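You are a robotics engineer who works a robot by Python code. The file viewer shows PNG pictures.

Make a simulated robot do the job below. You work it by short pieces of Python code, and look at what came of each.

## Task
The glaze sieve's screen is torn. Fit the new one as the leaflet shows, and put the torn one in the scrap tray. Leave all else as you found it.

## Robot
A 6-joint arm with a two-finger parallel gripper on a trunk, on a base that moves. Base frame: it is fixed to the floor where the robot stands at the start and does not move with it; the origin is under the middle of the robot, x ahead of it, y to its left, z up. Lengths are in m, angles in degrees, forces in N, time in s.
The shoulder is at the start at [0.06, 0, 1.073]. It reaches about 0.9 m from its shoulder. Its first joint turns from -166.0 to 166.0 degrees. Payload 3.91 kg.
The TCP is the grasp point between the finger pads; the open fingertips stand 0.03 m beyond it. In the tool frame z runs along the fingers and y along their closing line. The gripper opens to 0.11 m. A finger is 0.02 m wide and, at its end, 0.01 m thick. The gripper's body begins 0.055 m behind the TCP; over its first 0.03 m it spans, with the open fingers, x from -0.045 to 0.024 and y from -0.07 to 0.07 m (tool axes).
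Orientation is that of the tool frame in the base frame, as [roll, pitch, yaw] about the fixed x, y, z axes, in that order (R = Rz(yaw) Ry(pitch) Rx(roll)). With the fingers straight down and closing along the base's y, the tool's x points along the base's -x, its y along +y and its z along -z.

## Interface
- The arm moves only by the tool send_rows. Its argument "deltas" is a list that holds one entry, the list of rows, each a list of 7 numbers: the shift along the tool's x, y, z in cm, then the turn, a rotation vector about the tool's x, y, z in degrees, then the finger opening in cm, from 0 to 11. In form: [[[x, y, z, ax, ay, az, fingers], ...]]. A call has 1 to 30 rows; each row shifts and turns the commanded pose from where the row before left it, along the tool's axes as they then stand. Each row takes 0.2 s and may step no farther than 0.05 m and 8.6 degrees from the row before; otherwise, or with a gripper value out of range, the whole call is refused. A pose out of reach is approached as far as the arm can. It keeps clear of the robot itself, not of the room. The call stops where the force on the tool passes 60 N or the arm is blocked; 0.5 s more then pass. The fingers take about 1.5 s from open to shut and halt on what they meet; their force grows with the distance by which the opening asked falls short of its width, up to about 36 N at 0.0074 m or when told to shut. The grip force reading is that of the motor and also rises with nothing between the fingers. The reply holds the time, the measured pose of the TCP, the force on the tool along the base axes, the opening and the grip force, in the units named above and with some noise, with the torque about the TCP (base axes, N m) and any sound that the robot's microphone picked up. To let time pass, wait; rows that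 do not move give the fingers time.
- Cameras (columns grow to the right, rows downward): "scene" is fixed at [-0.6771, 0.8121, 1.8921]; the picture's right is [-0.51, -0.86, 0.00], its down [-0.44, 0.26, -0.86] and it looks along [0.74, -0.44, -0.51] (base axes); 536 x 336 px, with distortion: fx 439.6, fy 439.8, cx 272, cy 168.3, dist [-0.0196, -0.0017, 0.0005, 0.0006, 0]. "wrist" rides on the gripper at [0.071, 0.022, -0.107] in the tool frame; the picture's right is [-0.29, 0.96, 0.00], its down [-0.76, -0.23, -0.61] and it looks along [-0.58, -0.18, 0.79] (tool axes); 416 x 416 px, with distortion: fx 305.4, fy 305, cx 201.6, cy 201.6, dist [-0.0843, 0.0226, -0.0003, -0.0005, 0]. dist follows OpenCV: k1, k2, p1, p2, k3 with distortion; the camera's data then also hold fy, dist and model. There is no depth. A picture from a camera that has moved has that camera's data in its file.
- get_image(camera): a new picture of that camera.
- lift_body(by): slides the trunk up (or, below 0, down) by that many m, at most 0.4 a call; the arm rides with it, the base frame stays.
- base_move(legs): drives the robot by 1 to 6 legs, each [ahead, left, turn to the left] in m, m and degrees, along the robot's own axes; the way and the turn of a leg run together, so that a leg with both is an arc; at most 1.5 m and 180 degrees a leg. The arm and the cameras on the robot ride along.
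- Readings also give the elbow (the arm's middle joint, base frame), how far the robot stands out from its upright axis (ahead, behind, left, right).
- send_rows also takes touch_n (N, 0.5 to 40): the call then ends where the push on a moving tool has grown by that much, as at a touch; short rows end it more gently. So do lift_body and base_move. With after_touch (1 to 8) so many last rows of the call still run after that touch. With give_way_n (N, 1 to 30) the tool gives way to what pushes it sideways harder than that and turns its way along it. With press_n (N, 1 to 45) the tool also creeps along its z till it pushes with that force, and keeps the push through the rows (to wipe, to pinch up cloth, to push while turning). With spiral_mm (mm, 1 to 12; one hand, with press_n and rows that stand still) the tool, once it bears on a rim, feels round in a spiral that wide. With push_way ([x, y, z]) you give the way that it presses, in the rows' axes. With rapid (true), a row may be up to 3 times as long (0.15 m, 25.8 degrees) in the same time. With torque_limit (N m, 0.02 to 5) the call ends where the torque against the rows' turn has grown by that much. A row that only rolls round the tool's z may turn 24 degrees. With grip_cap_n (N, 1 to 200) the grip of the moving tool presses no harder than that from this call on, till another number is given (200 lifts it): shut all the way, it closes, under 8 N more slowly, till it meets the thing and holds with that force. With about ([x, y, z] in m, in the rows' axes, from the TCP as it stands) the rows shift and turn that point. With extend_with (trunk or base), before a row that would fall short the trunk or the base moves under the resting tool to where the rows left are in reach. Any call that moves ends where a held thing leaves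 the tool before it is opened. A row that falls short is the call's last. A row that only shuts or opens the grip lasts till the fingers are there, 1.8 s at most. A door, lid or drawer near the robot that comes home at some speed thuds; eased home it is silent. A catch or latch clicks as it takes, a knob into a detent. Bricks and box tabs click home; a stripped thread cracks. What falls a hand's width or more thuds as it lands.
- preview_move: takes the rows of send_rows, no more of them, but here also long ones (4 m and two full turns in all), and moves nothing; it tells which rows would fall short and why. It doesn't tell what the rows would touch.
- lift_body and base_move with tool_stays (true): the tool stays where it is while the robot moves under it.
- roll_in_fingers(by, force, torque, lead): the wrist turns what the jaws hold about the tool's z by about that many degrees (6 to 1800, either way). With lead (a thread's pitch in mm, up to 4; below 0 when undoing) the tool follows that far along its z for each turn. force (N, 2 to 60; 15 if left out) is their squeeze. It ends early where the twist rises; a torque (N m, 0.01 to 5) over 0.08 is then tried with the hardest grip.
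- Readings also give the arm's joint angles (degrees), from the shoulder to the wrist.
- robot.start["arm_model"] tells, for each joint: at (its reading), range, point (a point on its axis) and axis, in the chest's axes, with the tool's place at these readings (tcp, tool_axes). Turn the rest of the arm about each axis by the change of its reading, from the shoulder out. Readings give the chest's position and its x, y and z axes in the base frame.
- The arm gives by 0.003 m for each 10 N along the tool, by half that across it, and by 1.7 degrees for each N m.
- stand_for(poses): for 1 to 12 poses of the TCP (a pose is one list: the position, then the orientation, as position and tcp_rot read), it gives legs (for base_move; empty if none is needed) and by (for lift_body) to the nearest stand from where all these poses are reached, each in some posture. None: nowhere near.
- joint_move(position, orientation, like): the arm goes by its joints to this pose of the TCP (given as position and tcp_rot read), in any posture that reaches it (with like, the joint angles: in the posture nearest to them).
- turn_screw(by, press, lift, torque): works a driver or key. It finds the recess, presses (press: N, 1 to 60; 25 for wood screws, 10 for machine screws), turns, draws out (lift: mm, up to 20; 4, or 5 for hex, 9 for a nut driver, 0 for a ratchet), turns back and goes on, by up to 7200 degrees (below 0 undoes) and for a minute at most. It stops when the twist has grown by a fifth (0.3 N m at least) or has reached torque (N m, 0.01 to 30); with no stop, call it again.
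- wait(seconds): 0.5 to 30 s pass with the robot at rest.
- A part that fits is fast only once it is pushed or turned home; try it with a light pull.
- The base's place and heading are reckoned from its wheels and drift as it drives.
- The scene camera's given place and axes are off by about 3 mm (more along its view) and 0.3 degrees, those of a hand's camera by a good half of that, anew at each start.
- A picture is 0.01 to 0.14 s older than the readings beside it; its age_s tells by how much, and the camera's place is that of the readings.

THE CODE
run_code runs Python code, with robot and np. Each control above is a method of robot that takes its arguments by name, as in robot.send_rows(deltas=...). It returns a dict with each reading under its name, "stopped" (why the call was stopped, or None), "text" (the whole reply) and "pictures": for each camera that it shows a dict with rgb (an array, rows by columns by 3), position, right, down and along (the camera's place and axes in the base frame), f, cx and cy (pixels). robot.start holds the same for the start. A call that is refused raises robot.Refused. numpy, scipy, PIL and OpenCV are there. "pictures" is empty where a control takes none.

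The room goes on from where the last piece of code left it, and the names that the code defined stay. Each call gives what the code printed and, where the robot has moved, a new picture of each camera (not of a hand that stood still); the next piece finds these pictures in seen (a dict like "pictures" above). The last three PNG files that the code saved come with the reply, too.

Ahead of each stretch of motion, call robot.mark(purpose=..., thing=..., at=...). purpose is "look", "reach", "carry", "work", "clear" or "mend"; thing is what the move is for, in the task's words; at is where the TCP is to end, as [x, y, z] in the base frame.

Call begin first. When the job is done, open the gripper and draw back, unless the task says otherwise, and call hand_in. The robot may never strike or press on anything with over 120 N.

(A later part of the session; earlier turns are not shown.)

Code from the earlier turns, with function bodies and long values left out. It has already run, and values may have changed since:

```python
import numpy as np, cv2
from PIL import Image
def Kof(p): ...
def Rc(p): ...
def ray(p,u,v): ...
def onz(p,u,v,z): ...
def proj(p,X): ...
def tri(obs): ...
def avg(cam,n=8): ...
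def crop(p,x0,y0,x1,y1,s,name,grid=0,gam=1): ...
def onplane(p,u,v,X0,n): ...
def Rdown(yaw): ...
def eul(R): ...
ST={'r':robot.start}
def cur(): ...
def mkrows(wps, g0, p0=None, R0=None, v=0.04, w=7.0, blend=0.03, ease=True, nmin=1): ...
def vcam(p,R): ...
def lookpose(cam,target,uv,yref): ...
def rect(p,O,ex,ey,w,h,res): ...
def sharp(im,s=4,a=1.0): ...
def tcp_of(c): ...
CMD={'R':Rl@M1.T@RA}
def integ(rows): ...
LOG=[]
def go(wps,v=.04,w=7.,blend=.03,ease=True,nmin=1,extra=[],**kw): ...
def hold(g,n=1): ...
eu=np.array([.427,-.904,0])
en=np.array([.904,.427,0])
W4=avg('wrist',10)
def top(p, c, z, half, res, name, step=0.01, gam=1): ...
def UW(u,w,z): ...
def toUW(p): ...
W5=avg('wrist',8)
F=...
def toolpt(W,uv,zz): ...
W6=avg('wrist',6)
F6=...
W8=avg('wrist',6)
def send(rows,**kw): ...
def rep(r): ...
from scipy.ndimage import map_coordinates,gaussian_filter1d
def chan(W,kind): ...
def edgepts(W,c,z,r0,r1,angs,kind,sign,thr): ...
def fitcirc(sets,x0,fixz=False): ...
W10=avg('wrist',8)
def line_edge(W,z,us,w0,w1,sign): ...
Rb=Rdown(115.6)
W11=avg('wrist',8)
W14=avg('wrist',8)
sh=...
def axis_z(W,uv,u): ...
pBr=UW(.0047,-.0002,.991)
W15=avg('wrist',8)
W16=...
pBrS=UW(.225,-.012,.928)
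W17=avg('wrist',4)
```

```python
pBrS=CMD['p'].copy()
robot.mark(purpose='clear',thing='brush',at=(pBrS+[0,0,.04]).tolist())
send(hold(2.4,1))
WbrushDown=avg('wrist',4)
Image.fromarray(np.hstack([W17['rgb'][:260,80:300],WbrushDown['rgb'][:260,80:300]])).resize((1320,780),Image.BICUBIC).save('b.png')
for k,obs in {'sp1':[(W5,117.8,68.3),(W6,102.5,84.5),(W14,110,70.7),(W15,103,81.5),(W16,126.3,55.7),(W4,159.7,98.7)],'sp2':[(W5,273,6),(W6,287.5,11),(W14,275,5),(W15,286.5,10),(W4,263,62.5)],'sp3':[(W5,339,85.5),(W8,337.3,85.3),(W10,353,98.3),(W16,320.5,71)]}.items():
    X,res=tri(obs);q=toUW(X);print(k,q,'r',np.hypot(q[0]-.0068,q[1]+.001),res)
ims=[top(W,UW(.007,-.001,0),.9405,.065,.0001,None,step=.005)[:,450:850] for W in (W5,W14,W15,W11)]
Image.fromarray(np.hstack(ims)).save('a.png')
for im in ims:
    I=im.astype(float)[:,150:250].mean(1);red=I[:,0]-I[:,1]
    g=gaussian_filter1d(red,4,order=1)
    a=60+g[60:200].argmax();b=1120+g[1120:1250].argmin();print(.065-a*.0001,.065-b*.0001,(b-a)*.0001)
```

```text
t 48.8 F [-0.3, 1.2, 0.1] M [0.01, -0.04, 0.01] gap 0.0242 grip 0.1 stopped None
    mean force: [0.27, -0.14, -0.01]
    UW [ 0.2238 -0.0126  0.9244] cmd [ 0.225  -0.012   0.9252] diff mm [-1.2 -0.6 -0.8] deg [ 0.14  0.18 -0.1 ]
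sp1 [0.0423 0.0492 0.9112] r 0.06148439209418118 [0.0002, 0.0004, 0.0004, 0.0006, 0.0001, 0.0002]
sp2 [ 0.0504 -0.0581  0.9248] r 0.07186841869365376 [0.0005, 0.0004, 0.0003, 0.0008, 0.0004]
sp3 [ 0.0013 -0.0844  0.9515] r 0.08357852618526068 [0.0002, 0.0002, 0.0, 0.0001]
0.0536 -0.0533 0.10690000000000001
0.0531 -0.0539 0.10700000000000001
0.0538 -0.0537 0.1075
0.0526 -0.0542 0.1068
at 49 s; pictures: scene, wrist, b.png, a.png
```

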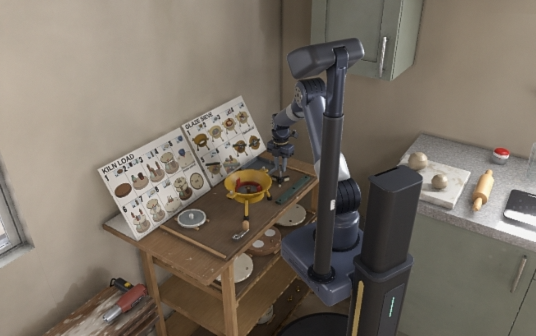

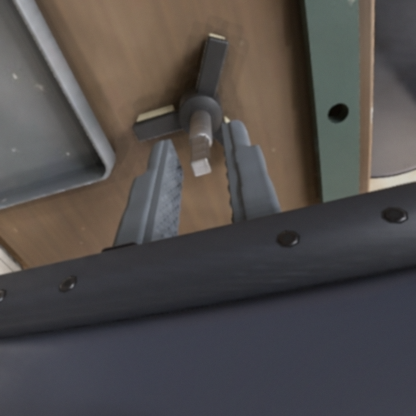

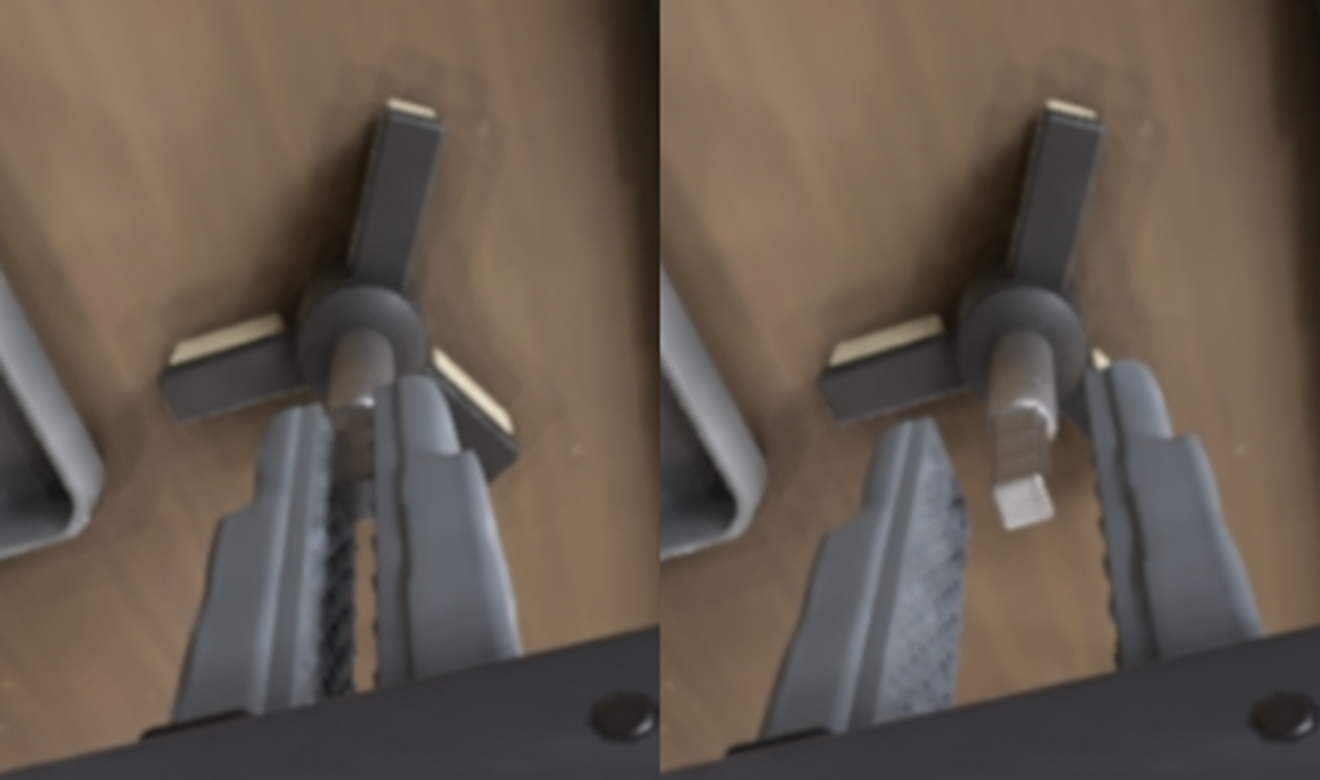

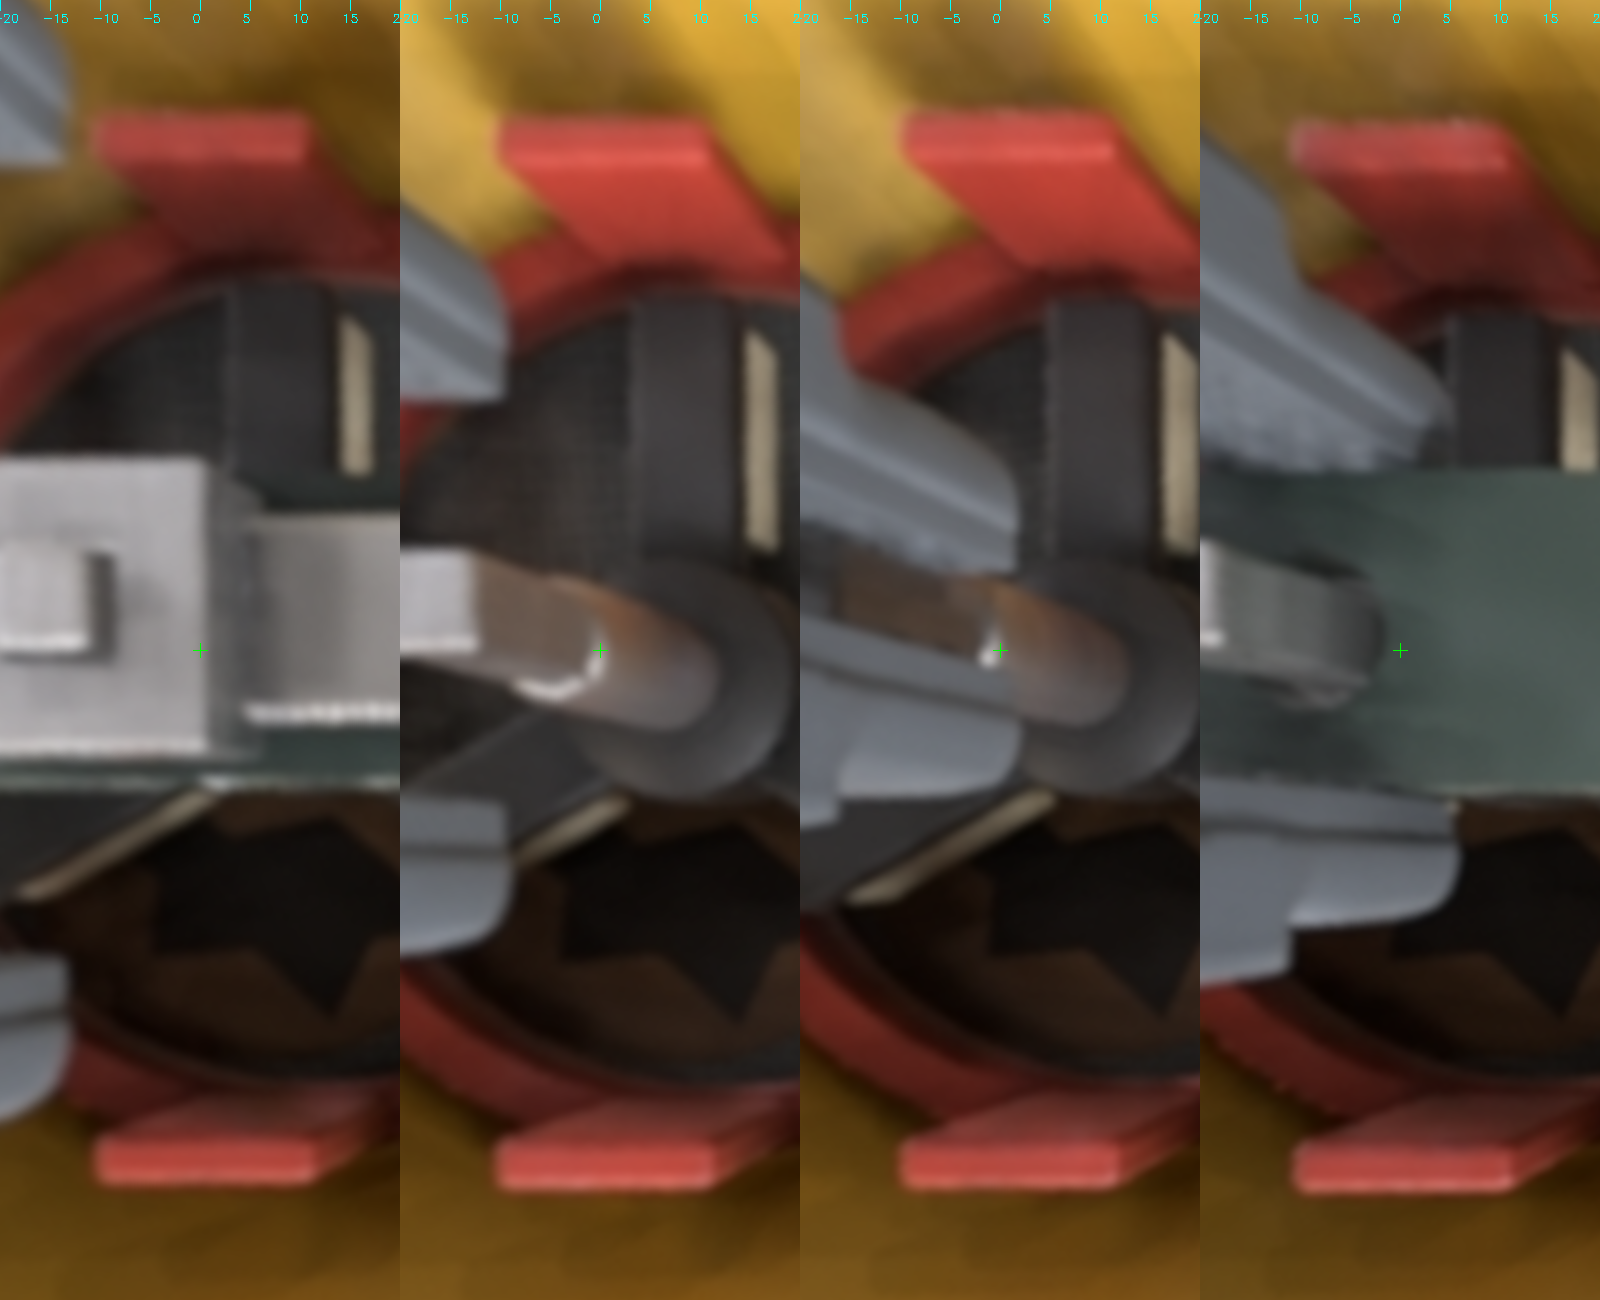

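```python
pRi=UW(.0048,-.0003,.957)
robot.mark(purpose='reach',thing='ring',at=pRi.tolist())
go([(UW(.225,-.012,1.025),Rb,3.5),(UW(.0048,-.0003,1.025),Rb,11),(pRi+[0,0,.02],Rb,11)],v=.032,blend=.05,extra=hold(11,2))
W18=avg('wrist',8);print(toUW(tcp_of(W18)[0]))
crop(W18,50,0,370,240,5,'a.png',10)
im=top(W18,UW(.007,-.001,0),.9405,.07,.0001,'b.png',step=.005)
I=im.astype(float)[:,660:740].mean(1);g=gaussian_filter1d(I[:,0]-I[:,1],4,order=1)
a=100+g[100:260].argmax();b=1170+g[1170:1300].argmin();print('tabs w',.069-a*.0001,.069-b*.0001)
```

```text
t 52.1 F [-0.3, 0.6, -0.2] M [-0.02, 0.01, 0.0] gap 0.1099 grip 0.1 stopped None
    mean force: [0.38, 0.0, -0.29]
    UW [ 0.0024 -0.0012  0.9765] cmd [ 0.0048 -0.0003  0.977 ] diff mm [-2.4 -0.9 -0.5] deg [-0.27  0.09 -0.2 ]
[ 0.0034 -0.0016  0.9767]
tabs w 0.0522 -0.054000000000000006
at 52 s; pictures: scene, wrist, a.png, b.png
```

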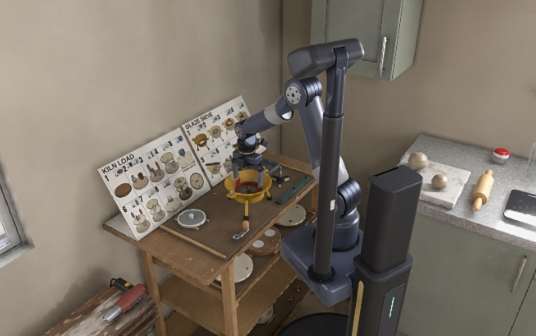

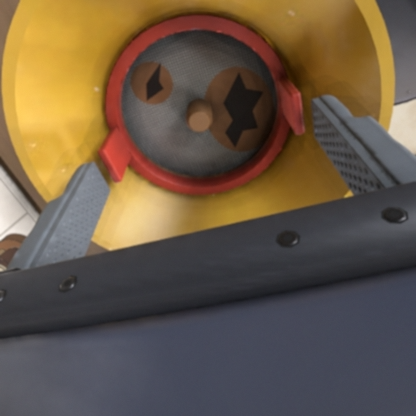

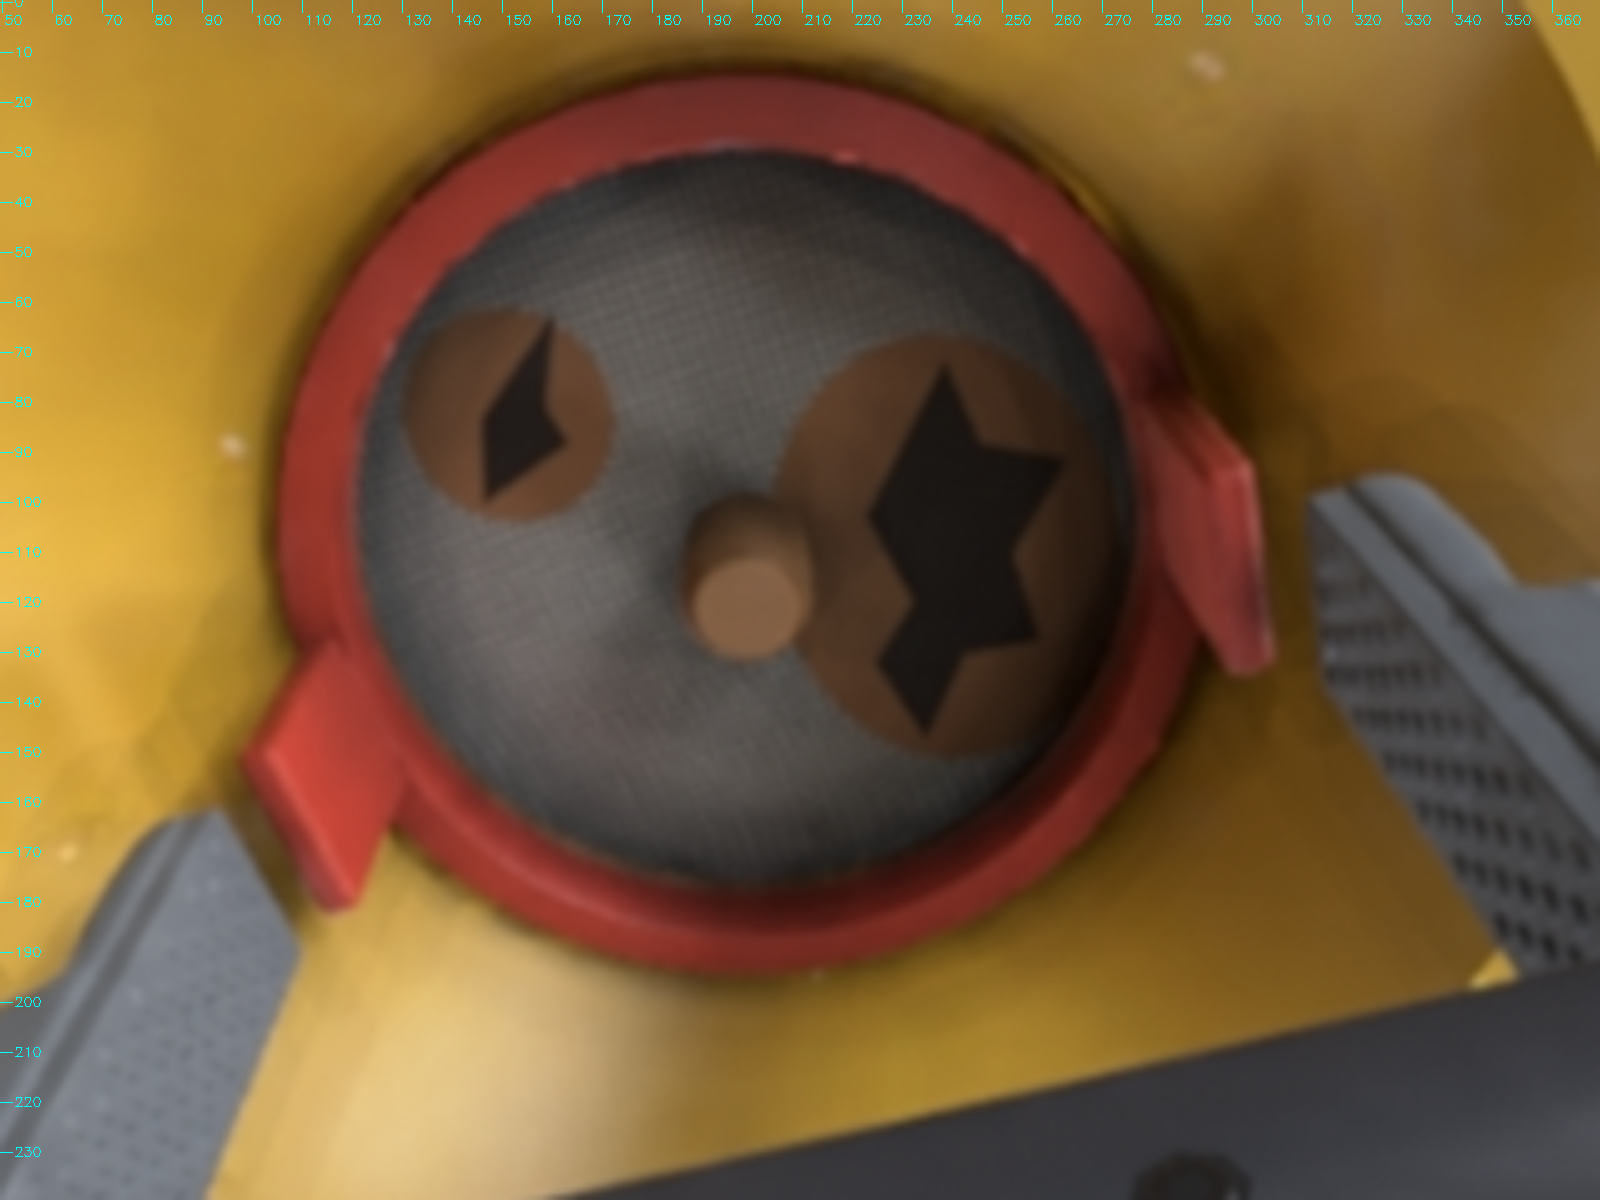

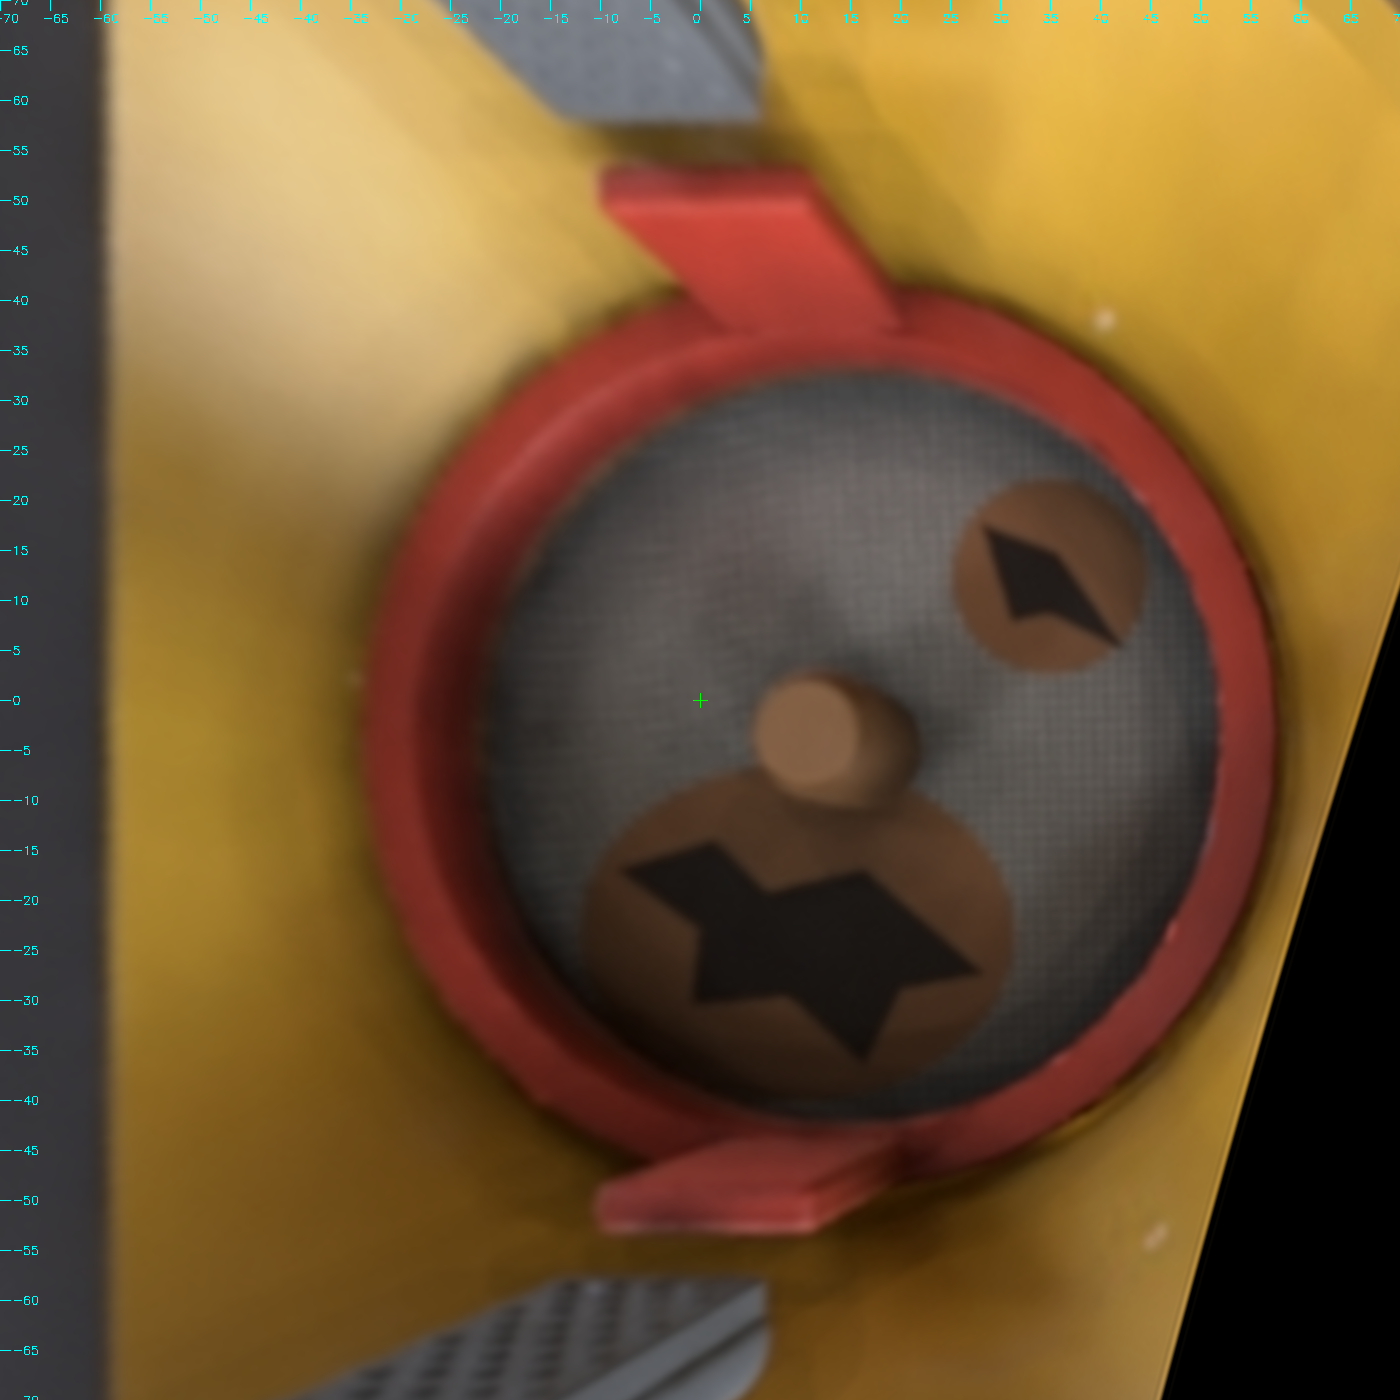

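```python
pRi=UW(.0058,.0004,.9572)
r=go([(pRi+[0,0,.016],Rb,11),(pRi,Rb,11)],v=.004,blend=.002,ease=False,touch_n=4)
if not r['stopped']:
    r=send(hold(0,1),grip_cap_n=20)
W19=avg('wrist',8);print(toUW(tcp_of(W19)[0]))
crop(W19,50,0,370,240,4,'a.png',10)
```

```text
t 53.5 F [0.5, 0.1, 0.5] M [-0.01, -0.01, 0.01] gap 0.1099 grip 0.0 stopped None
    UW [ 0.0035 -0.0002  0.9572] cmd [0.0058 0.0004 0.9572] diff mm [-2.3 -0.6 -0. ] deg [-0.27  0.09 -0.1 ]
t 54.3 F [-0.3, -0.9, -0.5] M [-0.01, -0.03, 0.05] gap 0.106 grip 17.0 stopped None
    mean force: [-0.07, 0.14, -0.11]
    heard: pop
    UW [ 0.0047 -0.0004  0.9574] cmd [0.0058 0.0004 0.9572] diff mm [-1.1 -0.8  0.2] deg [-0.13  0.05 -0.2 ]
[ 0.0059 -0.0017  0.9565]
at 54 s; pictures: scene, wrist, a.png
```

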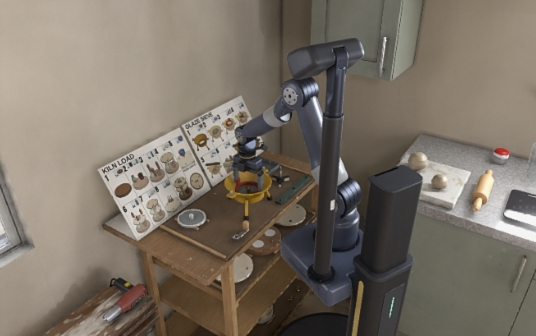

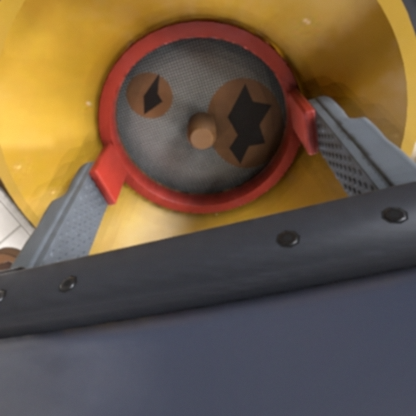

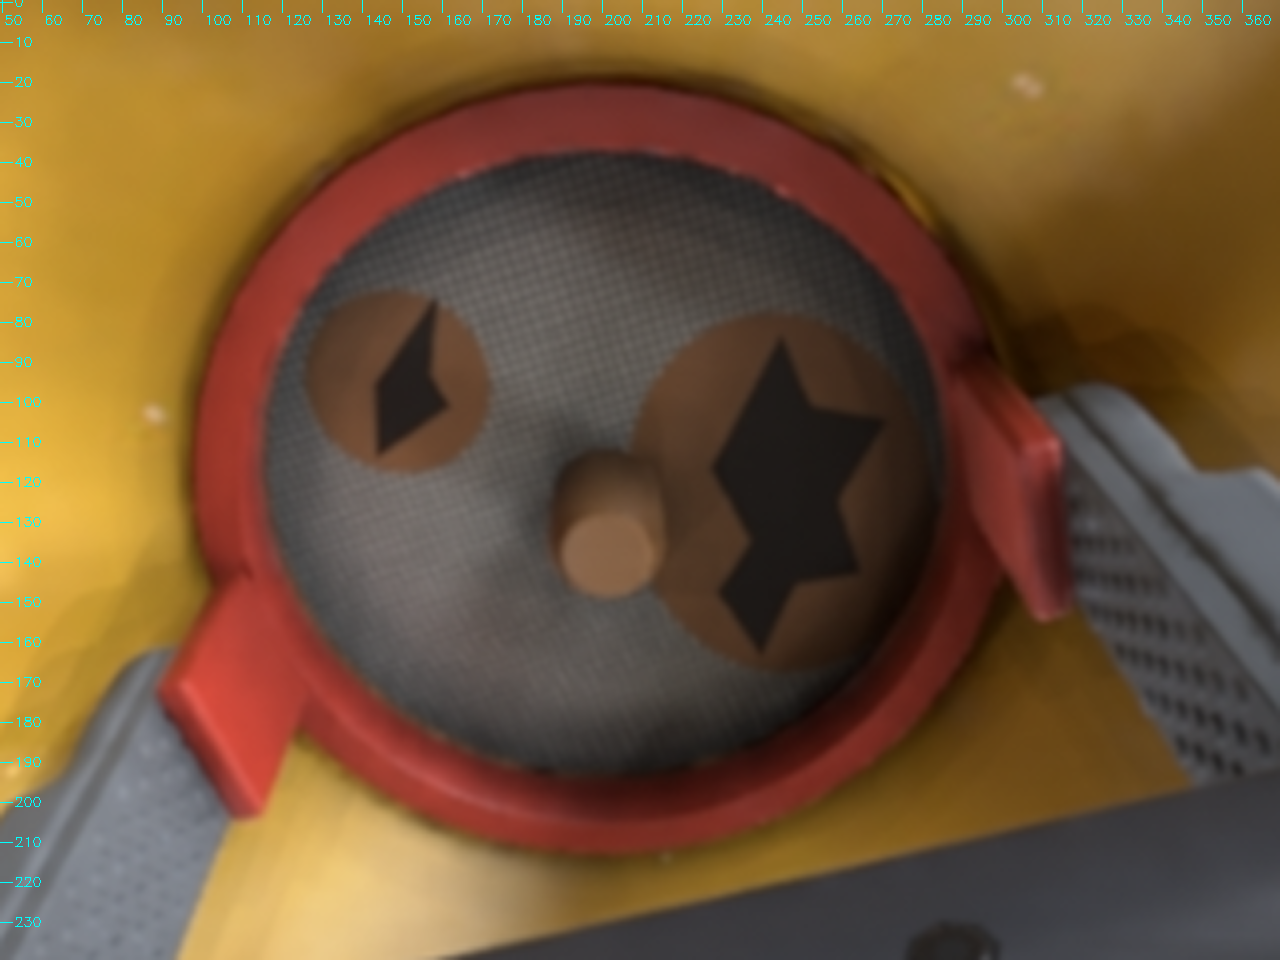

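```python
robot.mark(purpose='carry',thing='ring',at=(pRi+[0,0,.06]).tolist())
go([(pRi+[0,0,.06],Rb,0)],v=.011)
W20=avg('wrist',8);S20=avg('scene',8)
crop(W20,50,0,370,240,4,'a.png',10)
crop(S20,215,135,295,225,10,'b.png',10)
```

```text
t 56.0 F [0.1, 0.2, -0.6] M [0.01, 0.0, 0.04] gap 0.106 grip 17.3 stopped None
    UW [ 0.0048 -0.0008  1.017 ] cmd [0.0058 0.0004 1.0172] diff mm [-1.  -1.2 -0.2] deg [-0.13  0.05 -0.2 ]
at 56 s; pictures: scene, wrist, a.png, b.png
```

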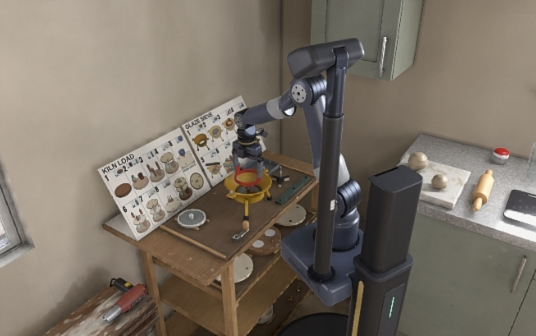

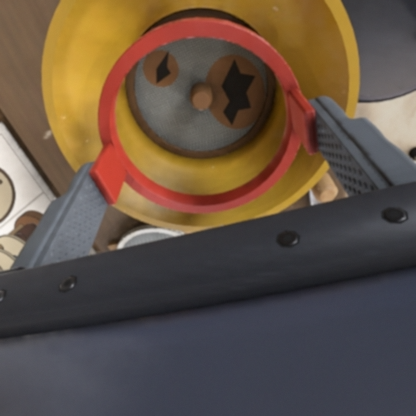

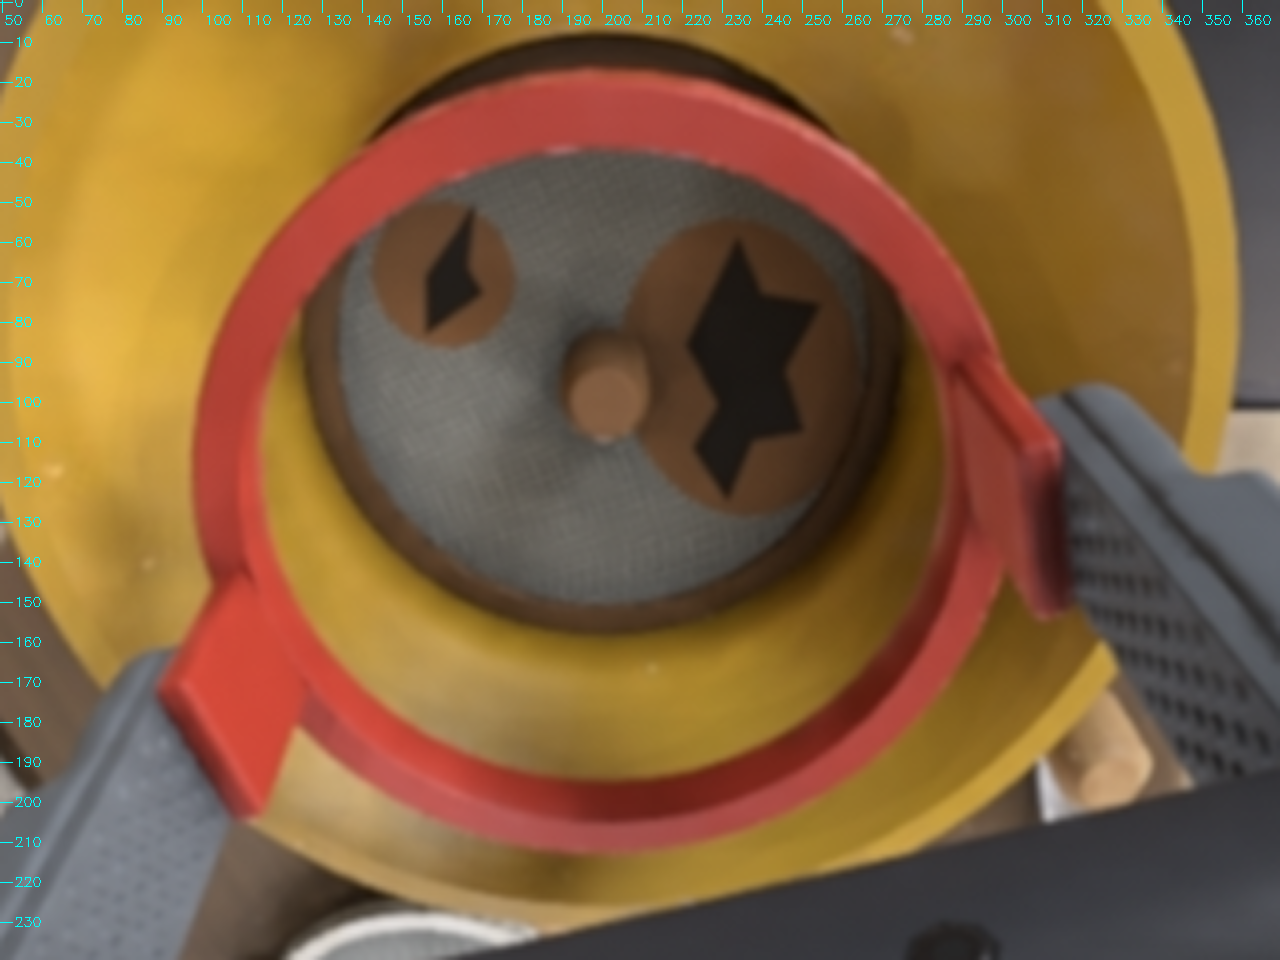

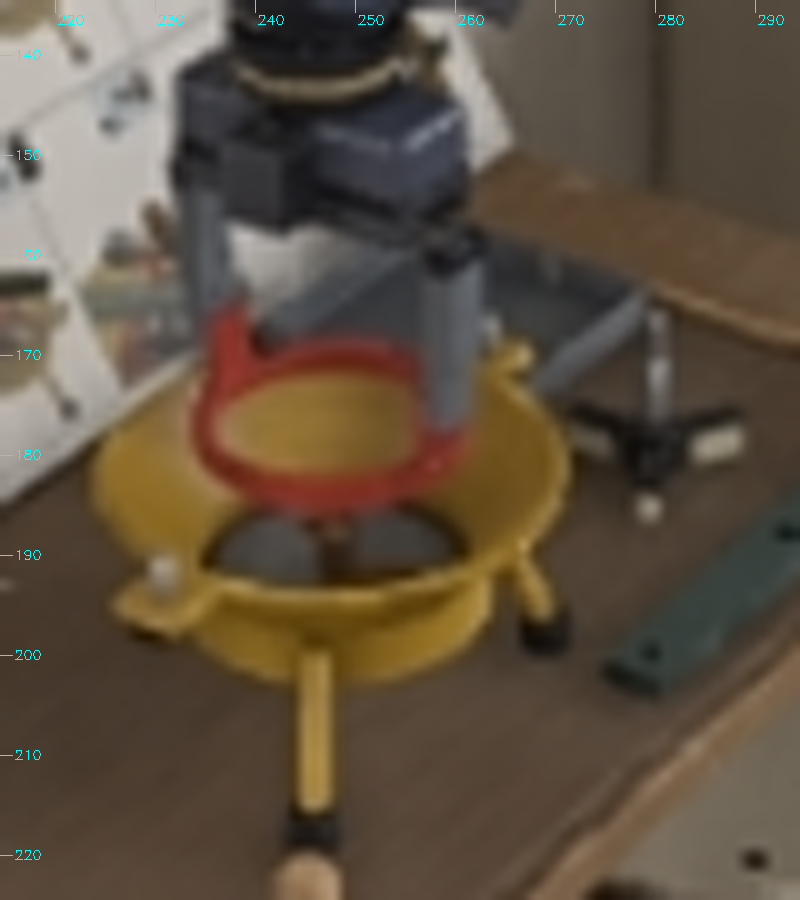

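```python
pRS=UW(-.222,-.010,.892)
robot.mark(purpose='carry',thing='ring',at=pRS.tolist())
go([(UW(-.005,0,1.045),Rb,0),(UW(-.222,-.010,1.045),Rb,0),(pRS+[0,0,.012],Rb,0)],v=.033,blend=.035)
W21=avg('wrist',6)
r=go([(pRS+[0,0,-.008],Rb,0)],v=.002,ease=False,touch_n=3)
W22=avg('wrist',6)
crop(W22,0,0,416,260,4,'a.png',20)
```

```text
t 59.6 F [0.5, -0.2, -0.7] M [-0.01, 0.0, 0.0] gap 0.106 grip 17.4 stopped None
    UW [-0.2233 -0.0106  0.9047] cmd [-0.222 -0.01   0.904] diff mm [-1.3 -0.6  0.7] deg [-0.13  0.05 -0.2 ]
t 62.4 F [-0.2, 0.1, 0.7] M [-0.02, 0.01, 0.01] gap 0.106 grip 16.9 stopped stopped in row 11: the force on the tool changed by as much as was asked; the commanded pose now lies on the row's line, as far along as the tool got
    UW [-0.2238 -0.0109  0.8886] cmd [-0.222  -0.01    0.8886] diff mm [-1.8 -0.9  0. ] deg [-0.13  0.05 -0.2 ]
at 62 s; pictures: scene, wrist, a.png
```

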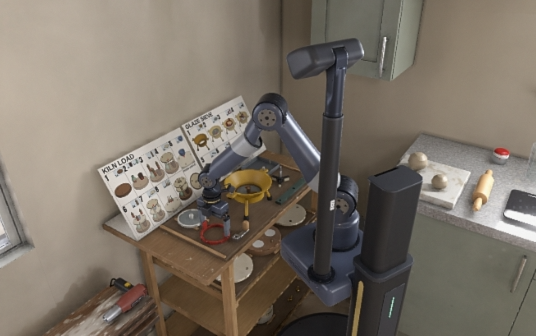

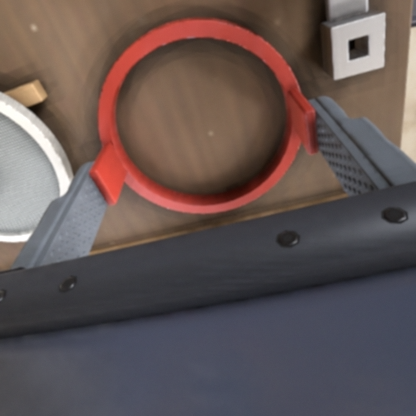

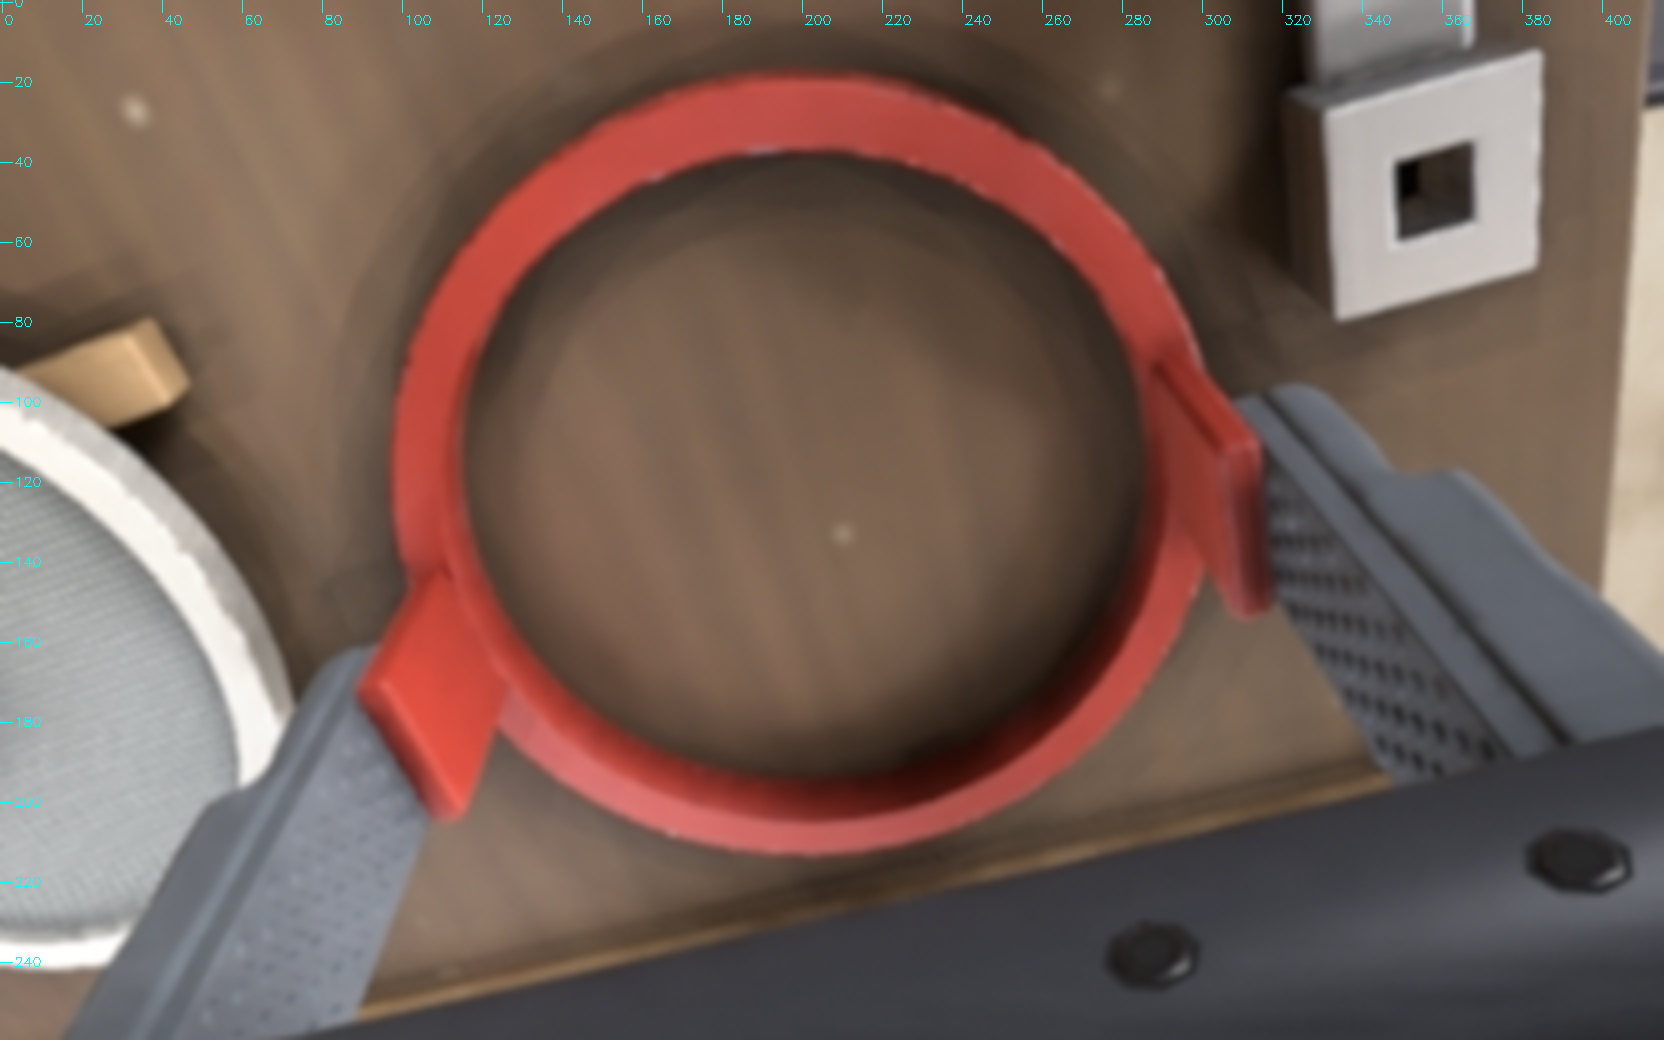

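```python
pRS=CMD['p'].copy()
robot.mark(purpose='clear',thing='ring',at=(pRS+[0,0,.04]).tolist())
send(hold(11,1))
WringDown=avg('wrist',4)
print(axis_z(W18,(199.3,121),.0072),axis_z(W19,(201.3,138),.0072),axis_z(W20,(200.5,100.5),.0072))
pSc=UW(.0055,0,.9295)
robot.mark(purpose='reach',thing='torn screen',at=pSc.tolist())
go([(pRS+[0,0,.03],Rb,11),(UW(-.222,-.01,1.025),Rb,8),(UW(.0055,0,1.025),Rb,3.2),(pSc+[0,0,.028],Rb,3.)],v=.033,blend=.055,extra=hold(3,1))
W23=avg('wrist',8);print(toUW(tcp_of(W23)[0]))
crop(W23,70,0,330,230,5,'a.png',10,gam=.8)
_=top(W23,UW(.007,-.001,0),.9,.065,.00012,'b.png',step=.005,gam=.8)
```

```text
t 63.0 F [0.1, 0.6, -0.5] M [0.0, 0.01, -0.02] gap 0.1099 grip 0.1 stopped None
    mean force: [0.44, 0.08, 0.05]
    UW [-0.2238 -0.0109  0.8889] cmd [-0.222  -0.01    0.8886] diff mm [-1.8 -0.9  0.3] deg [-0.18  0.14 -0.2 ]
[ 0.0072 -0.0011  0.9133] [ 0.0072 -0.0015  0.9117] [ 0.0072 -0.0002  0.9186]
t 66.6 F [8.2, -14.8, 9.6] M [0.05, -0.02, -0.06] gap 0.1061 grip 20.5 stopped None
    UW [ 0.012  -0.0002  0.9608] cmd [ 0.0055 -0.      0.9575] diff mm [ 6.5 -0.2  3.3] deg [-0.1  -0.49 -0.1 ]
[0.012  0.0011 0.9617]
at 67 s; pictures: scene, wrist, a.png, b.png
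```

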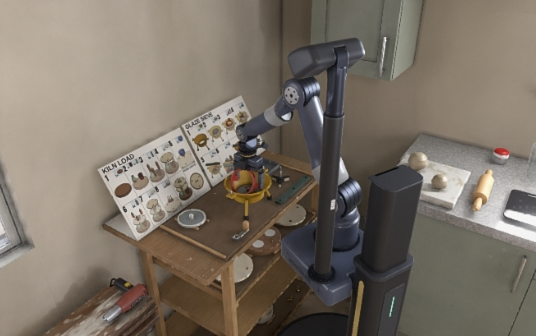

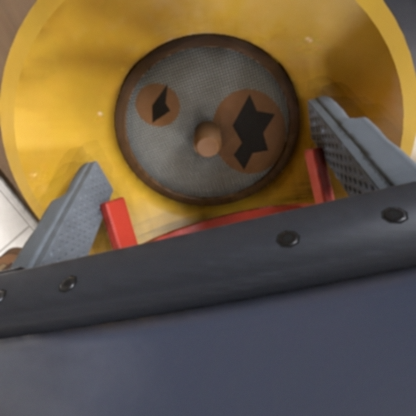

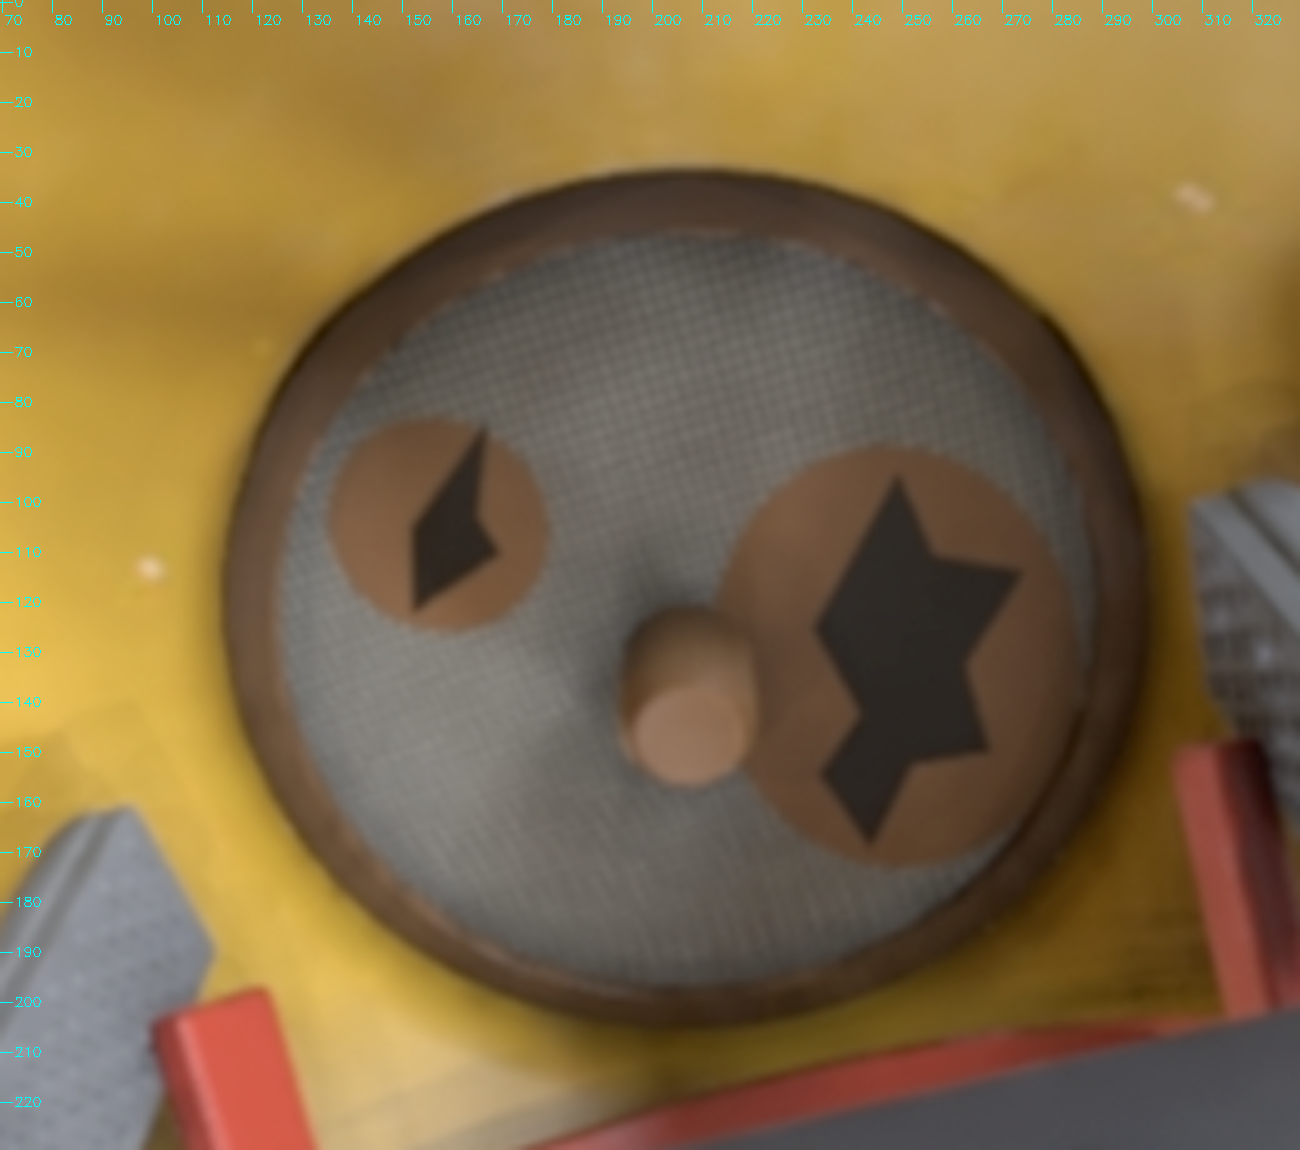

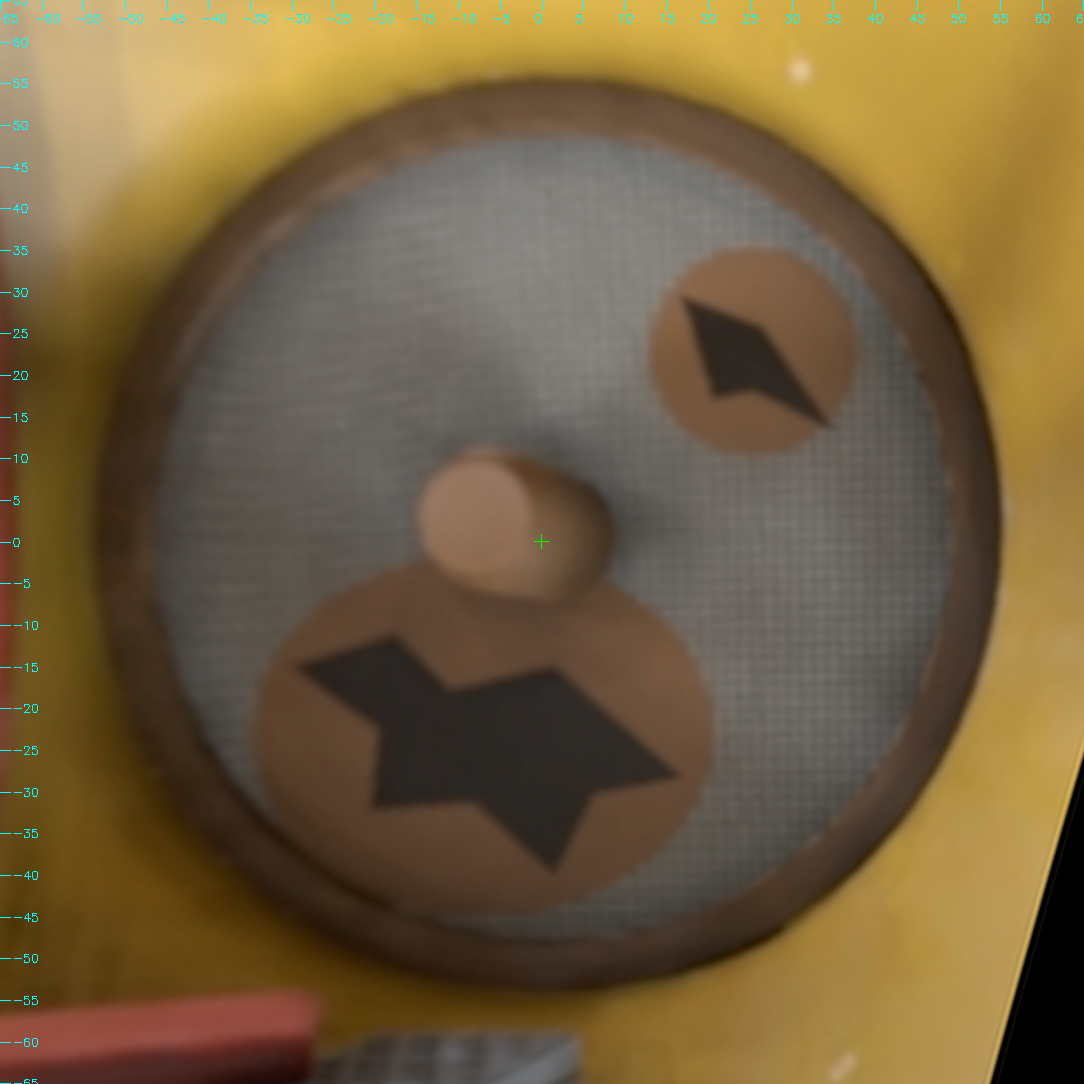

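```python
S23=avg('scene',12)
crop(S23,212,135,292,215,14,'a.png',10,gam=.8)
crop(W23,40,110,380,270,4,'b.png',20,gam=.8)
print(np.array(LOG[-1][0])[:6]);print(LOG[-1][2])
```

```text
[[-0.     -0.     -1.558   0.      0.      0.     11.    ]
 [-0.     -0.     -3.116   0.      0.      0.     10.528 ]
 [-0.     -0.     -3.116   0.      0.      0.      9.6494]
 [ 0.314  -0.0121 -2.8017  0.      0.      0.      8.7709]
 [ 1.2127 -0.0466 -1.9024  0.      0.      0.      7.9194]
 [ 2.1246 -0.0816 -0.9898  0.      0.      0.      7.2625]]
time_s: 66.6
position: [0.6519, 0.1211, 0.9608]
tcp_rot: [-179.6, -0.3, -64.5]
contact_force: [8.2, -14.8, 9.6]
moment: [0.05, -0.02, -0.06]
finger_gap: 0.1061
grip_force: 20.5
joint angles: [-16.6, 34.1, 0.0, 92.3, -0.4, 53.2, -98.6]
elbow: [0.4087, 0.0557, 1.3911]
joints allow a turn about the tool's z of: [270.0, -70.0]
trunk travel left (down, up): [-0.513, 0.077]
robot x, y, heading: [0.1749, 0.0028, 0.2]
stands out: [0.543, 0.296, 0.296, 0.296]
chest position: [0.1772, -0.0003, 1.0725]
chest axes: [[1.0, 0.0003, -0.0009], [-0.0003, 1.0, 0.0007], [0.0009, -0.0007, 1.0]]
at 67 s; pictures: a.png, b.png
```

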